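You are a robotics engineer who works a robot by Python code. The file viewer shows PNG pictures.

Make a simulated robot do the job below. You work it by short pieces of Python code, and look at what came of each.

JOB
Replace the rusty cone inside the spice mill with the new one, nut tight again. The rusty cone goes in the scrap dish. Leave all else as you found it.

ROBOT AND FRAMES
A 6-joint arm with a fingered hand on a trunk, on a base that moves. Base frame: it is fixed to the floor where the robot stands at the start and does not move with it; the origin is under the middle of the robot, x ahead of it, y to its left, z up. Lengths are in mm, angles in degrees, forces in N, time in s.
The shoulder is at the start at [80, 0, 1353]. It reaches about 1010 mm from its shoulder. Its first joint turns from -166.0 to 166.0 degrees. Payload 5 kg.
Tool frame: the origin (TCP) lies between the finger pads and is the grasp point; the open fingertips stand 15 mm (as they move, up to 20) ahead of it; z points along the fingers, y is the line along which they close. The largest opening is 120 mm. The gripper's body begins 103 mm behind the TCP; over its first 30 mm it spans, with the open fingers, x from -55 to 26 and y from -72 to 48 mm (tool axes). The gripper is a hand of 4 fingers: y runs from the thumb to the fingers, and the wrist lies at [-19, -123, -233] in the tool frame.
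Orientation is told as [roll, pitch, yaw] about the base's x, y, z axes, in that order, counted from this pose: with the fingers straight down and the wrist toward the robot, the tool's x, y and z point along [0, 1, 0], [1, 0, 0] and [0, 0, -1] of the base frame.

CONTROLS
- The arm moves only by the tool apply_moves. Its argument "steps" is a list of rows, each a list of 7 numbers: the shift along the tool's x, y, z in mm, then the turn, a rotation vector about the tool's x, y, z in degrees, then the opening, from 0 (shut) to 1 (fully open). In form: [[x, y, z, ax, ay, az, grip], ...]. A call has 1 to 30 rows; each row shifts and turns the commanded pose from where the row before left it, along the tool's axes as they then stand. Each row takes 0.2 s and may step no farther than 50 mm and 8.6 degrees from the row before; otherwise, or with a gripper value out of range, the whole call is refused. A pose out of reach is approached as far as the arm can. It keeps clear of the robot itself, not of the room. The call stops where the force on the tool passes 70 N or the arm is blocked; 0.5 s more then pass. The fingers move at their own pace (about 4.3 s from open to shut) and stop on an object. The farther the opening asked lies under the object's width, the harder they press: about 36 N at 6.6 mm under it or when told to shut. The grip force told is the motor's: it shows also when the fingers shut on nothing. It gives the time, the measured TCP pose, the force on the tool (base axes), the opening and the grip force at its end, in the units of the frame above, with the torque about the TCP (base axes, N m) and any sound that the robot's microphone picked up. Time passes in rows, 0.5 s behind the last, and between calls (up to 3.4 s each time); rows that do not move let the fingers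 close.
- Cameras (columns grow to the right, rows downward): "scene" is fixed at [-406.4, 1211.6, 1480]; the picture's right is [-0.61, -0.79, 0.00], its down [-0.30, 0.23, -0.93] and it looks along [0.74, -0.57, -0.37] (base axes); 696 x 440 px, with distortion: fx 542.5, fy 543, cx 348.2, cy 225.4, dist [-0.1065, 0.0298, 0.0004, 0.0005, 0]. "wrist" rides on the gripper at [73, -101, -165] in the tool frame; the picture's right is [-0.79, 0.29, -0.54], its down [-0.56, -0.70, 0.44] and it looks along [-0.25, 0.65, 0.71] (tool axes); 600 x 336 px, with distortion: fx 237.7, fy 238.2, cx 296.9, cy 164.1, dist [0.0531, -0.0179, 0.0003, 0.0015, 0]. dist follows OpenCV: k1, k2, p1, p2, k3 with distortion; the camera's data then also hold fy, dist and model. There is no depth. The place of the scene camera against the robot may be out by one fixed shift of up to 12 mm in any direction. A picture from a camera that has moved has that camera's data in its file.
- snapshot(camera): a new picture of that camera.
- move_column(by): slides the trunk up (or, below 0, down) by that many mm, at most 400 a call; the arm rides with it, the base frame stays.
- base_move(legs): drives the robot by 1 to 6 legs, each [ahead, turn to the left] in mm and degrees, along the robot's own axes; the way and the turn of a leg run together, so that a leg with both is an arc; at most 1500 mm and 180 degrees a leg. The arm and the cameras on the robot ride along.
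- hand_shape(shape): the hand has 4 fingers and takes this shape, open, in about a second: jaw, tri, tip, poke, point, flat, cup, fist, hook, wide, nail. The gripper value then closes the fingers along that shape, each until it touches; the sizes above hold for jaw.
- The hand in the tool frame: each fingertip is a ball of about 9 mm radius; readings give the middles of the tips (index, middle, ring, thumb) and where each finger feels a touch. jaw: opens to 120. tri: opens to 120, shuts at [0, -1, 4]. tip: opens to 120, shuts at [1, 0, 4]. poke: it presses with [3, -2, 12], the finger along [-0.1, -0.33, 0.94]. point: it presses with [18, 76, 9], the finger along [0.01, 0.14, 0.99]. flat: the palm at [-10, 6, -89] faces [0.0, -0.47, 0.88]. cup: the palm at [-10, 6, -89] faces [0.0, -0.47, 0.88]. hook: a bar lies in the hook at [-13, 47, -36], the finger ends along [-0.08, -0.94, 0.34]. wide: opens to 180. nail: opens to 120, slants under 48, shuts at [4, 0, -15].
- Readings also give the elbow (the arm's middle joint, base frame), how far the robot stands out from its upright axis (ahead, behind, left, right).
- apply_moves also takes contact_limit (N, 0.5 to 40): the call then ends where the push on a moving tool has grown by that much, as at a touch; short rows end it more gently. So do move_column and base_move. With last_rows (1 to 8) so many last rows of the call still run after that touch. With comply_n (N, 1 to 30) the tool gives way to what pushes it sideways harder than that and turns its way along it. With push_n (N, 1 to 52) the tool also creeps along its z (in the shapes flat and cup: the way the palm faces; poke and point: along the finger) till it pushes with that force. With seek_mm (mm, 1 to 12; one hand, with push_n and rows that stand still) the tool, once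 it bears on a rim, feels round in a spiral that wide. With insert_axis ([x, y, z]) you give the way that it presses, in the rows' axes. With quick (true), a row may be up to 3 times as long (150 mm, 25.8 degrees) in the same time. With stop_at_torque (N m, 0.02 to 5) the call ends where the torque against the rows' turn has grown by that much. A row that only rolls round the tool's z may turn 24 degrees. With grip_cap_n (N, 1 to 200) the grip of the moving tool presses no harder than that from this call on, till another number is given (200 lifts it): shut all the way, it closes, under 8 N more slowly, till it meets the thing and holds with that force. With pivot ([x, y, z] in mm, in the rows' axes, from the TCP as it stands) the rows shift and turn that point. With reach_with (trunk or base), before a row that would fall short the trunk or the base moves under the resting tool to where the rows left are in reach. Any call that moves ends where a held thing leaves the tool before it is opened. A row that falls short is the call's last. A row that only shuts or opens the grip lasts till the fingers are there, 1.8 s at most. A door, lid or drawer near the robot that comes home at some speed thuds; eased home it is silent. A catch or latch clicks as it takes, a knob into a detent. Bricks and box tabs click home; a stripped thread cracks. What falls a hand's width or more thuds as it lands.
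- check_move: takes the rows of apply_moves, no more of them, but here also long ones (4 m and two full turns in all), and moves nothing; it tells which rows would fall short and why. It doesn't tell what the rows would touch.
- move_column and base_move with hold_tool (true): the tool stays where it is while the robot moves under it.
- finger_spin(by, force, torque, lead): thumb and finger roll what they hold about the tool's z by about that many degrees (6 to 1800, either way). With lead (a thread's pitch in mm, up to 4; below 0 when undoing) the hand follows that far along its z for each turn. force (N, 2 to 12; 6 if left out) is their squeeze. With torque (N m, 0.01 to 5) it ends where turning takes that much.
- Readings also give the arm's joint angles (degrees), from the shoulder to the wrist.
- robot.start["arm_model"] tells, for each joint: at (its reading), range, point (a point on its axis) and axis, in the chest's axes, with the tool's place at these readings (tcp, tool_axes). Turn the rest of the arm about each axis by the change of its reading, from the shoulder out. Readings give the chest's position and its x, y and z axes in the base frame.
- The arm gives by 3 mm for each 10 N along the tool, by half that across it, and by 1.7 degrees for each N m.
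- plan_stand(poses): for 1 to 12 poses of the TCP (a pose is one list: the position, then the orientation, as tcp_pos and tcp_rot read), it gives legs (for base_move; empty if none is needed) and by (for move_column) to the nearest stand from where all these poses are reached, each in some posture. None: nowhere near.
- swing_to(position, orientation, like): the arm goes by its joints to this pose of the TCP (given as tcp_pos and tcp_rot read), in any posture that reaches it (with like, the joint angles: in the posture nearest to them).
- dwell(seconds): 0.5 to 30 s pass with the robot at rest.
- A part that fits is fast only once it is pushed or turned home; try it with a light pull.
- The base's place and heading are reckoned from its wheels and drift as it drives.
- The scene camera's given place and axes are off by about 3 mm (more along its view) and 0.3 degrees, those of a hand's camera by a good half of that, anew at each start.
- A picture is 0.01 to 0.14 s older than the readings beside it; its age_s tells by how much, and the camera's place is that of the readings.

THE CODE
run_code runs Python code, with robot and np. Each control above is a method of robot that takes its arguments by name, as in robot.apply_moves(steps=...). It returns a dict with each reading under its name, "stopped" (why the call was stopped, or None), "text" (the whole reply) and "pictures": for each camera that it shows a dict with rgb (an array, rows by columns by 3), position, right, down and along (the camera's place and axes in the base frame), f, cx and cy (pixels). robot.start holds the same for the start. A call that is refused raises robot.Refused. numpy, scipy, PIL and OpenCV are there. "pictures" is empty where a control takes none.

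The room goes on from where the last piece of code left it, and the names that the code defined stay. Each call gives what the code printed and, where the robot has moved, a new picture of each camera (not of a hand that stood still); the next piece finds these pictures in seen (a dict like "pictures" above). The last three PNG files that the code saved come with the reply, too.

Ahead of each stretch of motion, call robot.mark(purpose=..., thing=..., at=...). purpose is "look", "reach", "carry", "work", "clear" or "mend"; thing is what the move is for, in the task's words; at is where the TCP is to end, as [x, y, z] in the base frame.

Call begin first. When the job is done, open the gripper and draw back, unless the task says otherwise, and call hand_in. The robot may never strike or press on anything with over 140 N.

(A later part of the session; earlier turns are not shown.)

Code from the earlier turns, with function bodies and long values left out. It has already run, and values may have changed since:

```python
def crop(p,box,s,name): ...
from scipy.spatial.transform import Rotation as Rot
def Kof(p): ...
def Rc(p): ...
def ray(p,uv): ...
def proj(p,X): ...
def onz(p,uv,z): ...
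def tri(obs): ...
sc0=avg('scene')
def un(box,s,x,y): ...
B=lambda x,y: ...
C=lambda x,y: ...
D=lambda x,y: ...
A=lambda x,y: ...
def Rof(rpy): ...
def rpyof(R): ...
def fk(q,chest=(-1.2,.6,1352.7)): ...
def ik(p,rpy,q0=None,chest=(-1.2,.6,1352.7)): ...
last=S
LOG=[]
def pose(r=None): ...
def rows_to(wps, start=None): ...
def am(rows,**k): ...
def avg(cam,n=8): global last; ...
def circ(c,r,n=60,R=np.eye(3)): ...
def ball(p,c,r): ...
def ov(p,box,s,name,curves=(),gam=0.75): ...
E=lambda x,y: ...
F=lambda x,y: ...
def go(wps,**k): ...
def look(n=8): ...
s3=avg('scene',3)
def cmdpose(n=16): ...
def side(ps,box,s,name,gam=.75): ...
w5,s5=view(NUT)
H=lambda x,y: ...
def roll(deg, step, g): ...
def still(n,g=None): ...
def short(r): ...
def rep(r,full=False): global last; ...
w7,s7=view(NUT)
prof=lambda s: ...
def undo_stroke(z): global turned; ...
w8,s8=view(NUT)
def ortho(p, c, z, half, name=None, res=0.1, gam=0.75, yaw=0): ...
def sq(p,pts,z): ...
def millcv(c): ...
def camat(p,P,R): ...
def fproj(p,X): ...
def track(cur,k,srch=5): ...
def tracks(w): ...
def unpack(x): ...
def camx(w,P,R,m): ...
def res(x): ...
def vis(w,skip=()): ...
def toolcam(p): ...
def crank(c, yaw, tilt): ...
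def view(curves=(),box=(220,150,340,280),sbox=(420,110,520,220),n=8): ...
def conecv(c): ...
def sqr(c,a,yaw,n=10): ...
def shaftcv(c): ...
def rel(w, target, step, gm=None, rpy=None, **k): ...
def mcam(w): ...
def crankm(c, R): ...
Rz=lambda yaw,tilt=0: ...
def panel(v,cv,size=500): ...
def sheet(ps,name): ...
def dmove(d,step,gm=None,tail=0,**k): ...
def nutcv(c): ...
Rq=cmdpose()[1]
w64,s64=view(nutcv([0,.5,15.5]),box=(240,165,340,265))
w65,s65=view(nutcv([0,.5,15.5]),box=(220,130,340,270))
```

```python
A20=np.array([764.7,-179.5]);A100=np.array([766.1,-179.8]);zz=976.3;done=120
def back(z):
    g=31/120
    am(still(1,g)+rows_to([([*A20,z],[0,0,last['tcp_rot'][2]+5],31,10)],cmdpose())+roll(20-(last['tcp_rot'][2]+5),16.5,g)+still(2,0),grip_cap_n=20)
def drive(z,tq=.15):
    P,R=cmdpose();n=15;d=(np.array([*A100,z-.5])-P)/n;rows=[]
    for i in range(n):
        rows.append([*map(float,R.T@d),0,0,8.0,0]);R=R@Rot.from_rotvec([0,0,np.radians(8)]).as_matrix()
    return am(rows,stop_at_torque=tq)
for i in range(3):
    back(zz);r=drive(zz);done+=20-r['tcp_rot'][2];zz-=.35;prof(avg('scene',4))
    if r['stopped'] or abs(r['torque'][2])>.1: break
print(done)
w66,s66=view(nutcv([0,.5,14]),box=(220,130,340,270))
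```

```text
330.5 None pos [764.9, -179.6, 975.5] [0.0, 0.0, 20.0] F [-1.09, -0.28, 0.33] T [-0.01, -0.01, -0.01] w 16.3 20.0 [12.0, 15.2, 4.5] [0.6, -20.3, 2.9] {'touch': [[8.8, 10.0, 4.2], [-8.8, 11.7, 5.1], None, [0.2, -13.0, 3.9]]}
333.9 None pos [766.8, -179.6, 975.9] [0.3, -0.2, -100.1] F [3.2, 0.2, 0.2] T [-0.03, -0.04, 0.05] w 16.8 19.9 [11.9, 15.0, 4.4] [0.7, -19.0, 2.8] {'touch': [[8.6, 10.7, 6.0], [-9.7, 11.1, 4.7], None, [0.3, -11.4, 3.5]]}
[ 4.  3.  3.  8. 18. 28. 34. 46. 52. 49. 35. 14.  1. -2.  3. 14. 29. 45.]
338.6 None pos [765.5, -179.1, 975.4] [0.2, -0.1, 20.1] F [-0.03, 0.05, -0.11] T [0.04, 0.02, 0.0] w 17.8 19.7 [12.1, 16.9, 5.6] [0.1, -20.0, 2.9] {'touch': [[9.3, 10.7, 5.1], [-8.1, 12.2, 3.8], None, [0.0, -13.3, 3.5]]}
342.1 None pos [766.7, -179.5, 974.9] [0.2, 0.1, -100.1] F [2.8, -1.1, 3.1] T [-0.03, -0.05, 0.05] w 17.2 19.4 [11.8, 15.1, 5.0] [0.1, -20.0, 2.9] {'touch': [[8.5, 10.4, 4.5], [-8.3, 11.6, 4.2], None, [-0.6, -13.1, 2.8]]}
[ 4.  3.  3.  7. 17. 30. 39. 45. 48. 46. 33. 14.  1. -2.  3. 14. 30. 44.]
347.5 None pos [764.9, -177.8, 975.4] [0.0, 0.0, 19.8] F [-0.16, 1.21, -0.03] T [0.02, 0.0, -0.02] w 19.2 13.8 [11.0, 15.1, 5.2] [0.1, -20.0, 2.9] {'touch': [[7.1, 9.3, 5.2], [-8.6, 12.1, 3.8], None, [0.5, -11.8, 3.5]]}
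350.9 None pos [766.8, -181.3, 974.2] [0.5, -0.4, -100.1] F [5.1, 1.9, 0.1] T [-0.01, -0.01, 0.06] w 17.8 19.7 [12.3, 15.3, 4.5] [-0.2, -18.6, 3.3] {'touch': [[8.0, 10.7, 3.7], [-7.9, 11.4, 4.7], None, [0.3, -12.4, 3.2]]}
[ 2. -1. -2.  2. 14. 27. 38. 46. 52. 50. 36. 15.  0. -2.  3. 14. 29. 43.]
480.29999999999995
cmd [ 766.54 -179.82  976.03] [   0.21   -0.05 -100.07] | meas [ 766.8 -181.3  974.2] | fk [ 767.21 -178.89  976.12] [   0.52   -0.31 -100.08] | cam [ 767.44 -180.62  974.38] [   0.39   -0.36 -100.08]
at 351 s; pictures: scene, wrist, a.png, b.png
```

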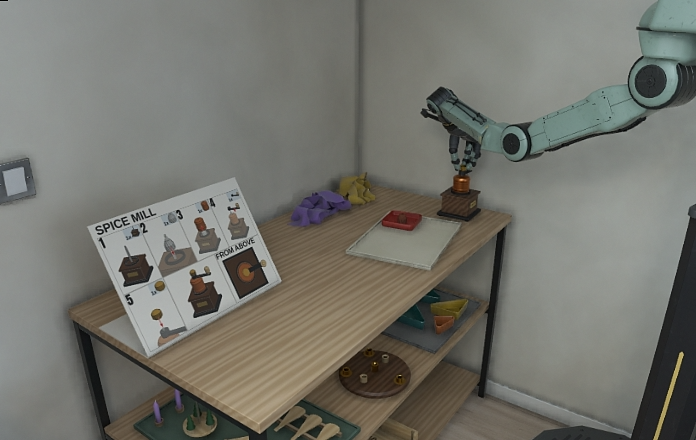

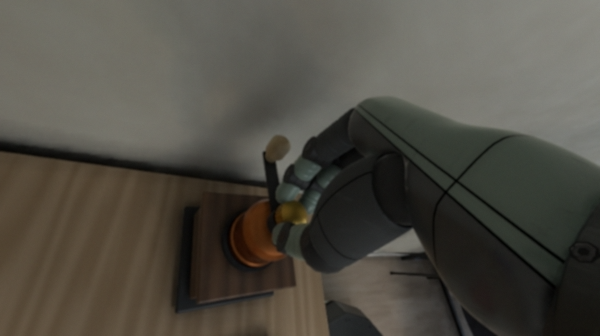

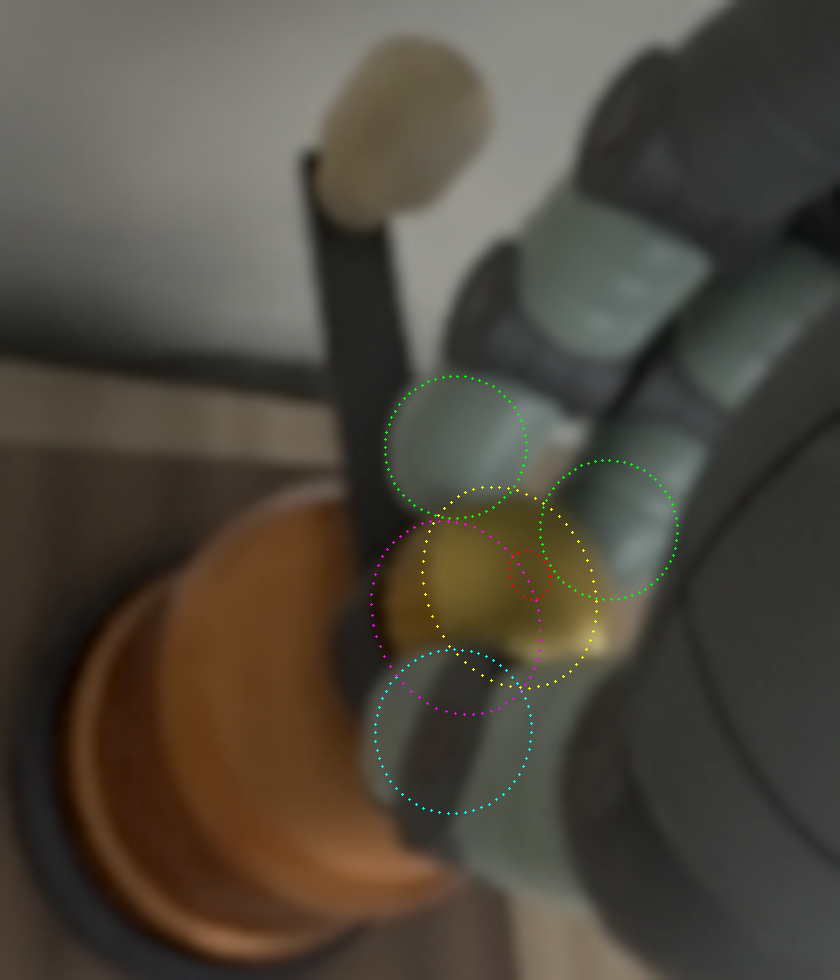

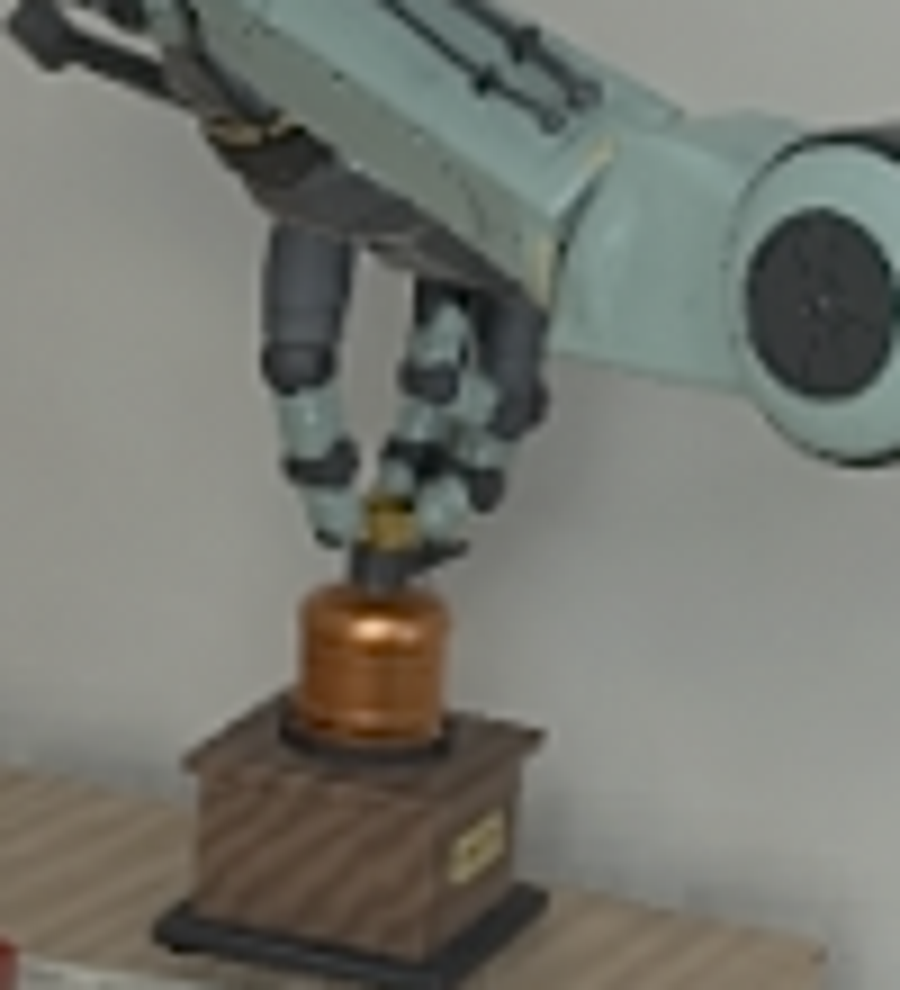

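```python
def nutz(w):
    v=vis(w);a=w['f32'][203:225,274:292];b=a[...,0]+a[...,1]-a[...,2];b=np.clip(b-.72*b.max(),0,None);yy,xx=np.mgrid[203:225,274:292]
    uv=((b*xx).sum()/b.sum(),(b*yy).sum()/b.sum());p=onz(v,uv,975);o,d=ray(v,uv);h=d[:2]/-d[2]
    print('glint',p[:2],'rel z',round(float(-(p[:2]-[760,-172])@h/(h@h)),2))
nutz(w7);nutz(w8);nutz(w64)
A100=np.array([767.0,-179.7])
def stroke():
    global done,zz
    back(zz);w=avg('wrist',5);w['P'],w['R']=pose();nutz(w)
    r=drive(zz);done+=20-r['tcp_rot'][2];zz=max(zz-.3,973.5);prof(avg('scene',4))
    return r['stopped'] or abs(r['torque'][2])>.11
for i in range(3):
    if stroke(): break
print(done)
```

```text
vis [ 765.99 -180.01  977.33] [ 0.02 -0.11 20.31] 11 rms 0.73
glint [ 757.07 -172.69] rel z 3.95
vis [ 766.09 -178.83  980.84] [ 0.03  0.01 20.07] 11 rms 0.41
glint [ 759.35 -171.73] rel z 1.01
vis [ 765.45 -179.03  978.39] [ 0.01  0.12 19.95] 10 rms 0.64
glint [ 758.21 -172.62] rel z 2.33
356.1 None pos [764.7, -179.8, 973.6] [0.0, -0.1, 19.8] F [-0.48, 0.08, 0.07] T [-0.02, 0.01, 0.0] w 19.3 14.4 [12.1, 16.9, 3.9] [-0.2, -18.6, 3.3] {'touch': [[8.3, 10.8, 3.6], [-8.4, 12.9, 5.0], None, [0.1, -10.5, 3.5]]}
vis [ 764.07 -179.01  973.94] [ 0.05  0.   19.83] 10 rms 0.64
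glint [ 756.91 -172.78] rel z 3.99
359.5 None pos [768.7, -179.2, 974.5] [0.3, -0.3, -100.3] F [-1.5, 2.1, -0.9] T [-0.04, 0.01, 0.03] w 17.8 19.7 [11.8, 15.6, 4.4] [-1.1, -20.3, 2.7] {'touch': [[8.2, 10.8, 4.4], [-8.9, 11.8, 5.1], None, [-0.9, -12.5, 2.4]]}
[ 2.  0. -1.  2. 13. 27. 35. 44. 49. 48. 36. 17.  2. -2.  3. 14. 29. 44.]
364.4 None pos [765.3, -178.8, 974.9] [0.1, 0.0, 20.0] F [2.24, -0.02, -0.21] T [0.0, 0.0, 0.02] w 17.8 19.6 [10.2, 16.1, 4.7] [-0.7, -19.8, 2.9] {'touch': [[7.5, 9.7, 4.1], [-8.4, 10.6, 4.3], None, [-0.1, -12.8, 3.2]]}
vis [ 765.73 -179.07  975.19] [ 0.08 -0.03 20.16] 10 rms 0.72
glint [ 757.22 -172.65] rel z 3.68
367.9 None pos [766.8, -180.0, 974.9] [0.1, -0.2, -100.1] F [-1.5, -0.2, 2.6] T [0.01, 0.03, 0.04] w 16.9 20.3 [10.6, 14.7, 3.8] [-0.6, -19.0, 3.1] {'touch': [[6.8, 10.1, 4.8], [-8.8, 11.2, 5.1], None, [0.0, -13.7, 3.2]]}
[ 4.  3.  2.  4. 13. 25. 32. 39. 44. 44. 34. 17.  2. -2.  2. 13. 28. 44.]
372.6 None pos [765.1, -178.8, 973.3] [-0.1, -0.4, 20.0] F [-0.15, -0.88, 0.15] T [-0.03, -0.01, 0.01] w 18.2 13.5 [12.6, 16.2, 4.3] [0.2, -19.8, 3.2] {'touch': [[7.6, 10.3, 3.7], [-8.0, 11.4, 4.2], None, [-0.2, -12.7, 3.0]]}
vis [ 765.43 -179.1   974.04] [-0.08 -0.31 19.99] 10 rms 0.62
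glint [ 756.58 -172.62] rel z 4.5
376.1 None pos [767.1, -179.7, 972.8] [0.0, 0.2, -100.2] F [1.8, -1.0, 1.4] T [-0.02, 0.04, 0.05] w 17.9 15.7 [12.0, 15.1, 3.9] [0.2, -19.8, 3.2] {'touch': [[8.0, 9.9, 4.1], [-8.9, 10.7, 3.9], None, [-0.3, -12.9, 3.0]]}
[ 4.  3.  2.  4. 13. 26. 31. 41. 48. 49. 39. 21.  5. -1.  2. 13. 27. 41.]
840.9
at 376 s; pictures: scene, wrist
```

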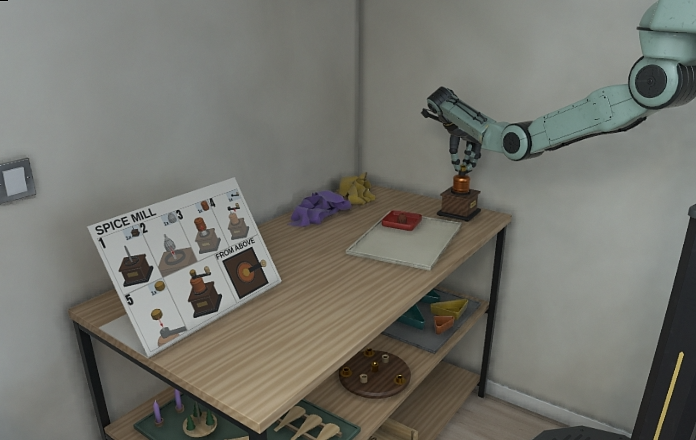

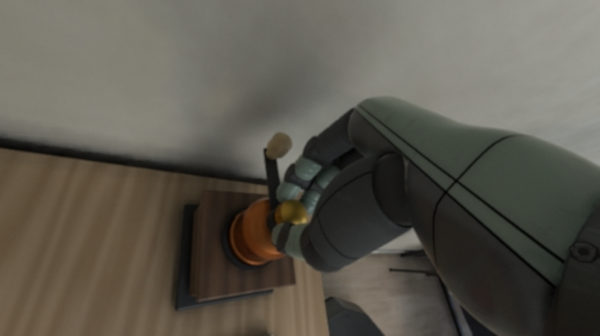

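```python
for i in range(6):
    if stroke(): break
print(done)
w67,s67=view(nutcv([0,.5,14]),box=(220,130,340,270))
```

```text
380.8 None pos [765.2, -180.1, 974.6] [0.0, -0.2, 20.1] F [-0.15, 0.47, -0.08] T [0.01, -0.03, 0.01] w 16.6 19.9 [10.5, 16.6, 4.2] [-0.2, -19.6, 2.5] {'touch': [[8.0, 11.1, 4.8], [-9.0, 10.4, 4.7], None, [-0.1, -12.0, 3.5]]}
vis [ 765.48 -180.    974.27] [-0.   -0.11 20.17] 10 rms 0.66
glint [ 756.41 -172.5 ] rel z 4.86
384.3 None pos [766.1, -179.1, 973.9] [0.0, 0.0, -100.1] F [-0.2, 0.8, 0.1] T [-0.04, 0.03, 0.04] w 15.0 20.1 [10.9, 15.7, 5.5] [-1.3, -18.6, 4.6] {'touch': [[8.2, 11.0, 4.7], [-8.9, 11.0, 4.8], None, [0.1, -12.7, 4.1]]}
[ 4.  3.  3.  4. 12. 22. 27. 35. 44. 48. 42. 24.  7. -2.  1. 13. 28. 42.]
389.2 None pos [765.1, -180.3, 974.2] [0.2, -0.1, 20.0] F [-0.94, -0.39, -0.06] T [-0.01, -0.04, 0.03] w 17.5 20.9 [10.4, 17.2, 4.9] [0.2, -19.1, 2.9] {'touch': [[8.1, 10.7, 5.0], [-9.7, 12.4, 3.9], None, [-0.2, -11.5, 2.1]]}
vis [ 764.79 -179.42  974.16] [ 0.24 -0.07 20.05] 10 rms 0.59
glint [ 756.27 -172.34] rel z 5.11
392.7 None pos [766.3, -177.4, 973.9] [0.0, 0.0, -100.2] F [2.8, 1.3, 0.6] T [0.0, 0.02, 0.02] w 17.0 20.3 [11.1, 15.6, 5.2] [-0.6, -19.2, 3.0] {'touch': [[7.5, 11.3, 5.1], [-8.9, 10.9, 3.5], None, [-0.5, -11.5, 3.0]]}
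[ 4.  3.  2.  3. 11. 23. 32. 38. 45. 48. 43. 26.  8. -1.  1. 12. 27. 43.]
397.4 None pos [764.5, -179.8, 971.8] [0.3, 0.1, 19.9] F [-0.02, 0.57, -0.32] T [0.0, -0.02, -0.01] w 18.3 14.0 [11.1, 15.6, 5.2] [0.0, -19.3, 2.2] {'touch': [[7.9, 10.7, 3.9], [-9.9, 11.3, 3.1], None, [0.8, -12.4, 3.4]]}
vis [ 765.26 -178.88  973.22] [ 0.31  0.11 20.07] 10 rms 0.83
glint [ 756.16 -172.34] rel z 5.28
400.9 None pos [766.8, -179.5, 972.5] [-0.1, -0.2, -100.2] F [4.2, -0.2, -0.5] T [-0.02, -0.02, 0.0] w 17.4 20.2 [12.0, 15.6, 5.2] [0.3, -19.2, 3.2] {'touch': [[8.1, 11.4, 5.3], [-7.5, 10.3, 3.7], None, [0.0, -12.2, 3.4]]}
[ 4.  3.  2.  4. 11. 24. 35. 40. 45. 46. 41. 26.  8. -1.  1. 11. 27. 45.]
405.9 None pos [763.7, -178.9, 974.1] [0.3, -0.1, 20.0] F [0.06, -0.03, -0.18] T [0.0, 0.0, 0.02] w 18.3 14.2 [11.1, 17.4, 4.3] [0.3, -19.2, 3.2] {'touch': [[8.2, 11.0, 4.9], [-8.9, 12.9, 4.9], None, [-0.4, -12.2, 2.9]]}
vis [ 764.33 -178.65  974.02] [ 0.29 -0.09 20.01] 10 rms 0.56
glint [ 755.81 -172.43] rel z 5.69
409.4 None pos [767.4, -178.8, 974.4] [0.3, 0.1, -100.2] F [-0.9, 1.6, -0.8] T [0.0, 0.01, 0.0] w 18.4 20.1 [12.2, 15.8, 4.1] [-1.2, -19.2, 3.3] {'touch': [[8.1, 9.9, 4.2], [-8.8, 12.6, 4.0], None, [-0.6, -12.1, 2.6]]}
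[ 2.  1.  0.  0.  8. 22. 32. 39. 44. 47. 43. 28.  9. -1. -0. 10. 26. 46.]
414.1 None pos [765.0, -178.9, 972.8] [0.3, -0.1, 20.2] F [-0.37, -0.29, -0.08] T [-0.03, 0.05, -0.05] w 20.2 14.1 [12.7, 15.6, 4.2] [-0.1, -19.9, 3.2] {'touch': [[8.0, 10.4, 4.0], [-8.0, 12.5, 3.8], None, [0.2, -12.9, 3.2]]}
vis [ 765.5  -179.06  972.81] [ 0.28 -0.07 20.14] 10 rms 0.59
glint [ 755.68 -172.47] rel z 5.9
417.9 None pos [767.3, -178.3, 972.3] [0.2, -0.1, -100.0] F [0.7, -0.5, 0.1] T [-0.04, 0.01, -0.01] w 18.9 19.5 [12.7, 15.6, 4.2] [0.0, -18.8, 3.0] {'touch': [[9.5, 10.3, 3.5], [-8.7, 11.2, 4.0], None, [0.2, -11.8, 2.0]]}
[ 3.  2.  0.  1.  6. 18. 29. 36. 43. 46. 42. 29. 10. -1. -1.  9. 26. 46.]
422.7 None pos [765.0, -179.5, 972.7] [-0.1, 0.1, 20.0] F [1.34, 0.44, 0.1] T [0.0, -0.01, -0.02] w 20.8 16.1 [11.0, 16.8, 3.5] [0.0, -18.8, 3.0] {'touch': [[7.6, 12.1, 3.8], [-8.4, 12.6, 4.1], None, [0.1, -12.5, 2.5]]}
vis [ 764.56 -179.83  973.83] [-0.06  0.22 20.  ] 10 rms 0.74
glint [ 755.43 -172.23] rel z 6.34
426.1 stopped in row 14: the torque grew by the amount asked; the commanded pose is now the measured one pos [765.6, -178.1, 973.4] [0.2, -0.3, -85.0] F [-1.2, 2.7, -0.3] T [0.03, -0.02, 0.15] w 19.2 20.1 [10.7, 15.9, 3.7] [-2.9, -19.0, 3.4] {'touch': [[7.1, 11.9, 4.3], [-8.2, 13.2, 3.9], None, [-1.4, -12.0, 3.7]], 'stopped in row 14': 'the torque grew by the amount asked; the commanded pose is now the measured one'}
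[-3. -4. -5. -6. -3.  3.  8. 13. 19. 27. 31. 25. 10. -0. -1.  8. 23. 42.]
1546.6000000000001
cmd [ 766.82 -179.09  973.06] [  0.14  -0.23 -85.06] | meas [ 765.6 -178.1  973.4] | fk [ 765.55 -177.85  973.81] [  0.13  -0.12 -85.  ] | cam [ 766.33 -178.49  973.58] [  0.11  -0.1  -84.89]
at 426 s; pictures: scene, wrist, a.png, b.png
```

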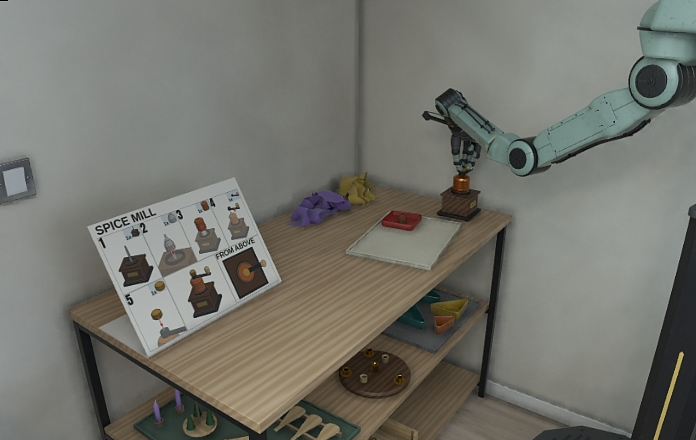

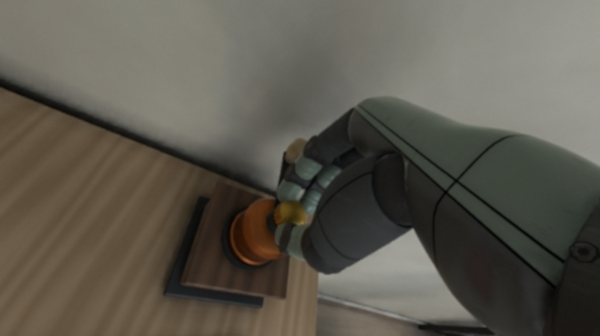

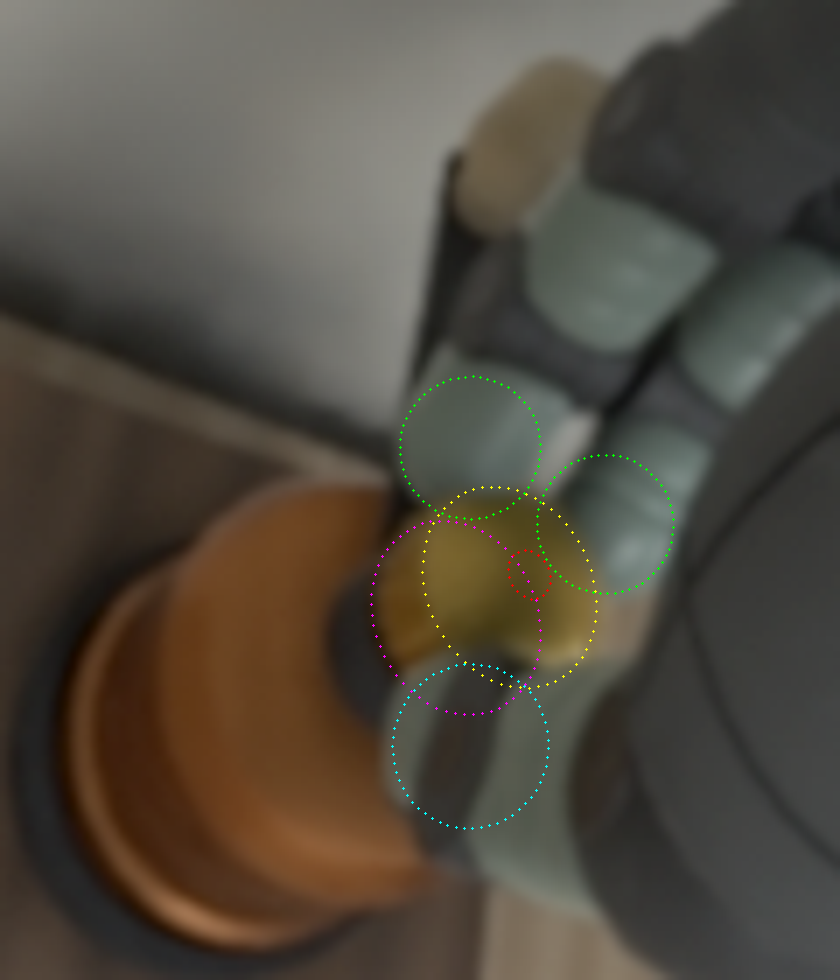

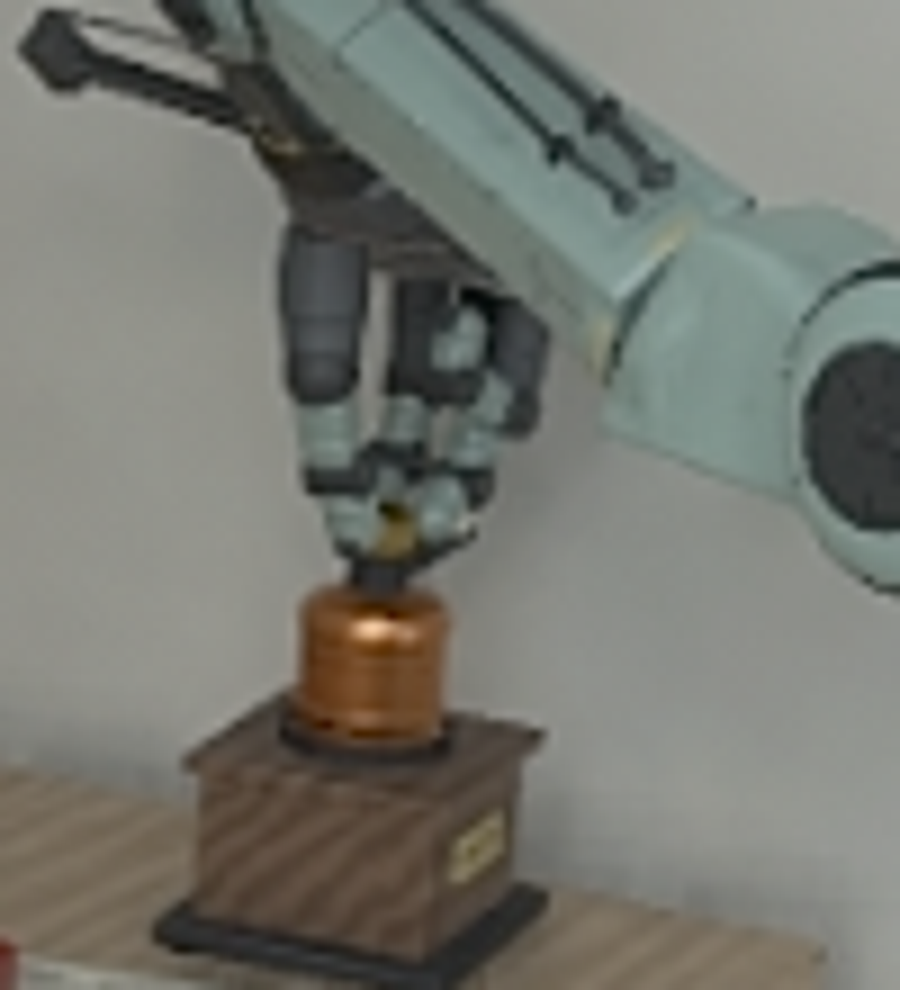

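```python
for i in range(3):
    r=am(roll(-4,2,0)+still(2,0),stop_at_torque=.12)
    if r['stopped'] or r['torque'][2]>.23: break
print(last['text'])
s68=avg('scene',4);side([sc0,s67,s68],(434,152,486,225),10,'c.png')
```

```text
427.9 None pos [765.7, -178.0, 973.1] [0.2, -0.3, -88.5] F [-0.32, 0.84, 0.57] T [0.03, 0.03, 0.22] w 19.2 19.5 [10.7, 15.9, 3.7] [-2.9, -19.0, 3.4] {'touch': [[7.1, 12.6, 4.8], [-8.0, 12.9, 4.3], None, [-0.6, -11.8, 2.7]]}
428.8 None pos [765.5, -177.9, 973.2] [0.3, -0.3, -92.6] F [-0.86, 0.36, 2.51] T [-0.01, -0.04, 0.27] w 19.2 19.0 [10.7, 15.9, 3.7] [-0.8, -18.3, 3.2] {'touch': [[7.1, 11.8, 4.4], [-8.2, 13.0, 4.0], None, [0.4, -12.1, 3.1]]}
t: 428.8
tcp_pos: [765.5, -177.9, 973.2]
tcp_rot: [0.3, -0.3, -92.6]
force: [-0.6, 1.1, 1.1]
mean force: [-0.86, 0.36, 2.51]
torque: [-0.01, -0.04, 0.27]
grip_width: 19.2
finger_force: 19.0
shape: tri
fingertips: [[10.7, 15.9, 3.7], [-11.0, 17.9, 4.1], [-33.6, -4.9, -77.2], [-0.8, -18.3, 3.2]]
touch: [[7.1, 11.8, 4.4], [-8.2, 13.0, 4.0], -, [0.4, -12.1, 3.1]]
joint angles: [4.6, 51.0, 0.0, 58.9, -38.6, -104.2, 76.3]
elbow: [419.5, -26.6, 1128.2]
joints allow a turn about the tool's z of: [20.0, -160.0]
trunk travel left (down, up): [-632.0, 208.0]
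robot x, y, heading: [0.0, -1.2, -0.1]
stands out: [862.0, 296.0, 338.0, 338.0]
chest position: [-1.0, 0.6, 1353.5]
chest axes: [[1.0, 0.0, 0.0003], [0.0, 1.0, -0.0001], [-0.0003, 0.0001, 1.0]]
at 429 s; pictures: scene, wrist, c.png
```

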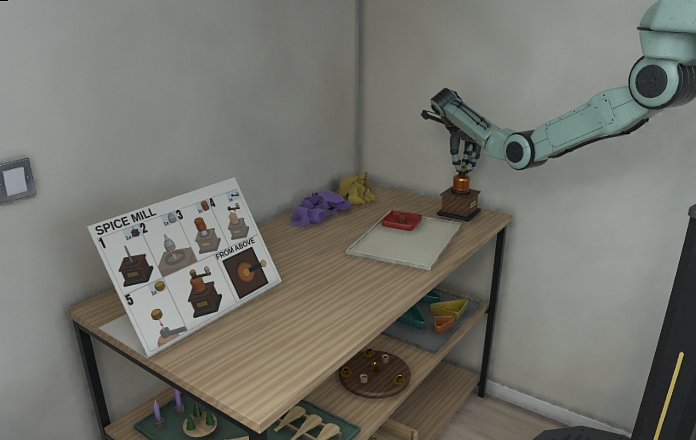

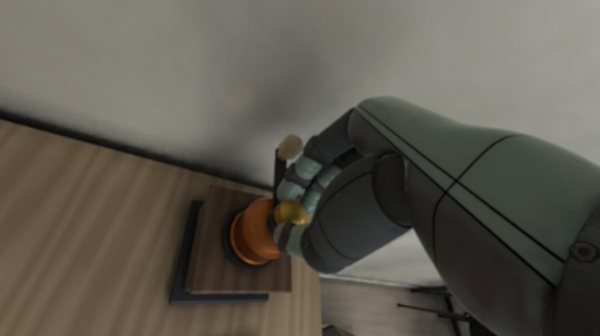

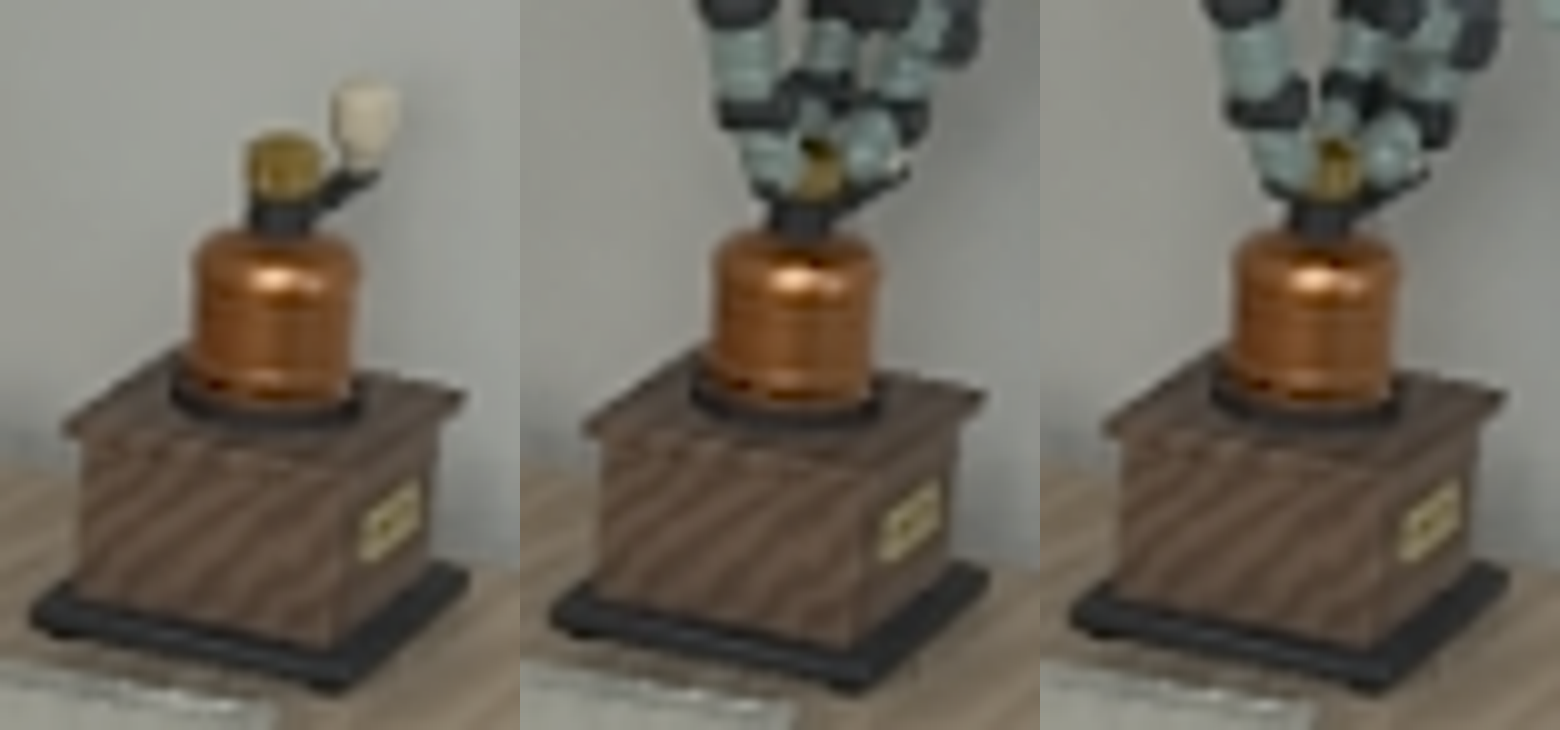

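```python
robot.mark(purpose='clear',thing='nut',at=[650,-150,1040])
am(still(1,36/120))
go([([766,-179,1015],None,36,14),([650,-150,1040],[0,0,0],120,30)])
wf=look();sf=avg('scene',6)
side([sc0,sf],(335,140,525,280),4,'a.png');side([sc0,sf],(440,152,482,205),16,'b.png');ov(wf,(40,40,340,280),3,'c.png')
prof(sc0);prof(sf)
print([ (r['t'],k,v) for r in LOG for k,v in r.items() if 'sound' in k or 'heard' in k])
```

```text
430.2 None pos [765.5, -178.7, 972.0] [0.3, -0.3, -92.9] F [0.65, -0.28, 1.03] T [0.0, 0.01, -0.01] w 35.8 0.1 [12.2, 28.0, 3.9] [-1.1, -28.5, 3.5] {}
434.4 None pos [650.1, -150.6, 1040.7] [-0.3, -0.2, -0.1] F [-1.1, -0.1, 0.5] T [0.02, -0.01, 0.01] w 114.4 0.2 [11.6, 69.1, 4.1] [-1.6, -70.0, 1.7] {}
cmd [ 649.93 -149.47 1040.3 ] [-0.02  0.09 -0.  ] | meas [ 650.1 -150.6 1040.7] | fk [ 649.26 -150.86 1041.62] [-0.27 -0.16  0.03] | cam [ 649.74 -152.64 1039.14] [-0.28 -0.12  0.02]
[ 5.  5.  5.  7. 16. 33. 51. 60. 63. 62. 55. 37. 13. -0.  1. 13. 32. 53.]
[ 6.  6.  6.  8. 17. 34. 52. 60. 62. 60. 53. 35. 13. -0.  1. 12. 30. 50.]
[]
at 434 s; pictures: scene, wrist, a.png, b.png, c.png
```

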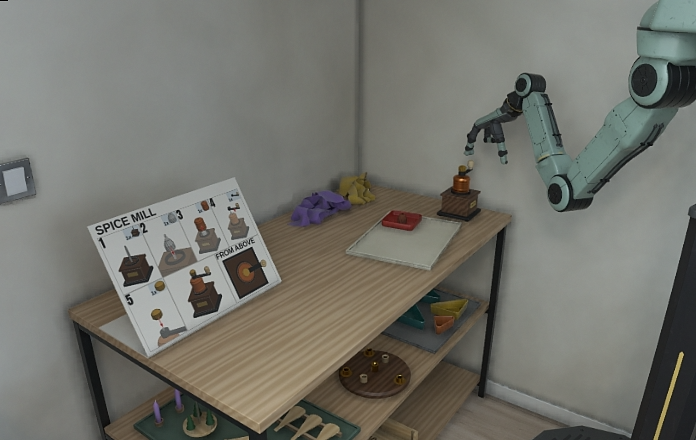

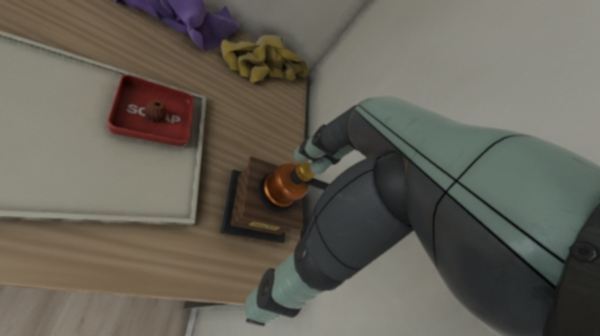

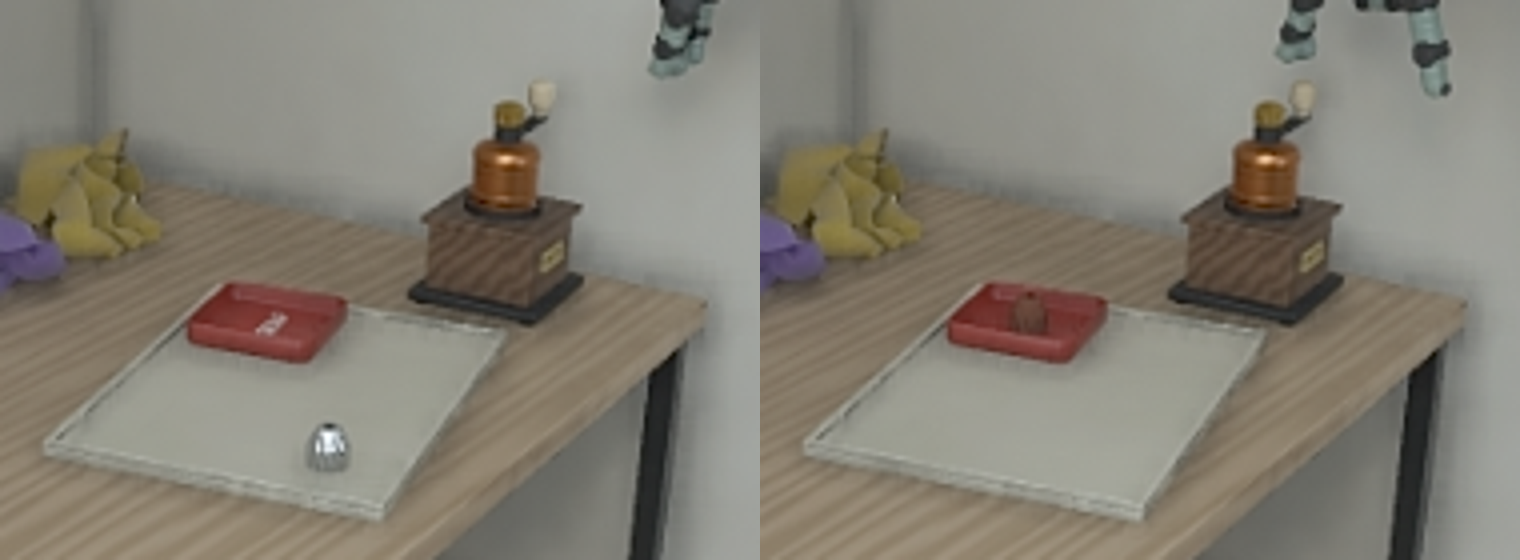

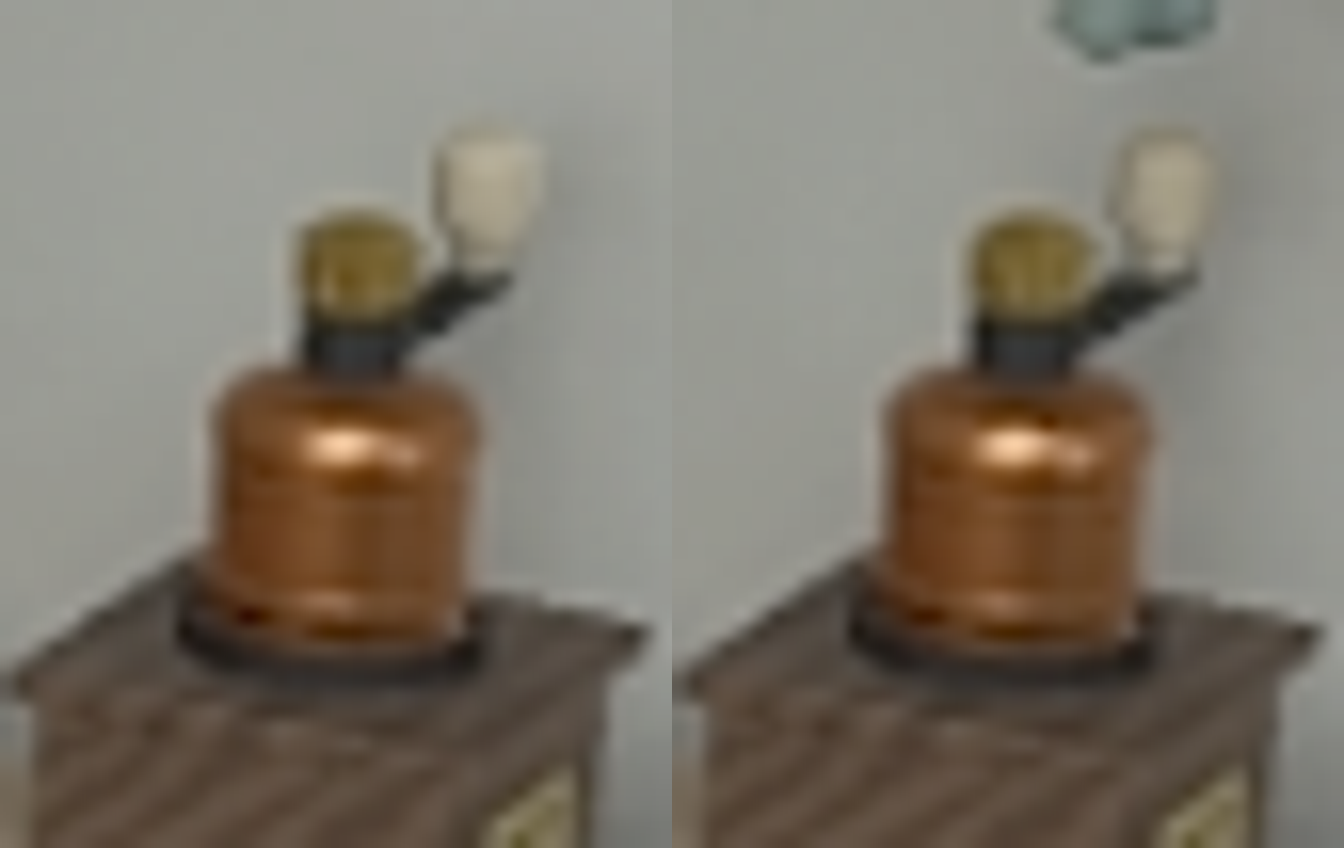

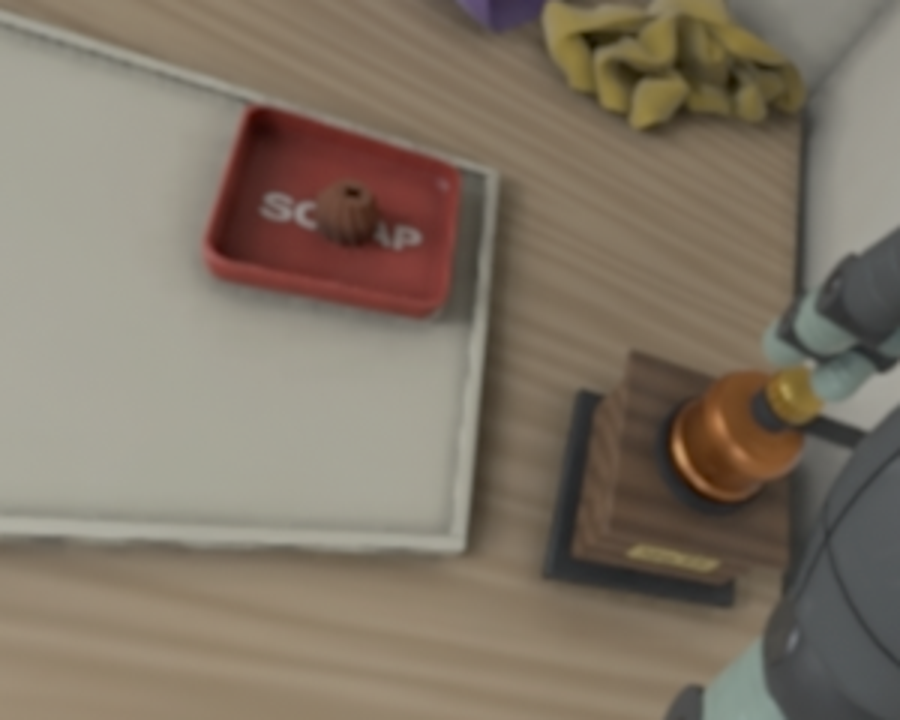

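Request:
hand_in()

```text
Handed in.
```

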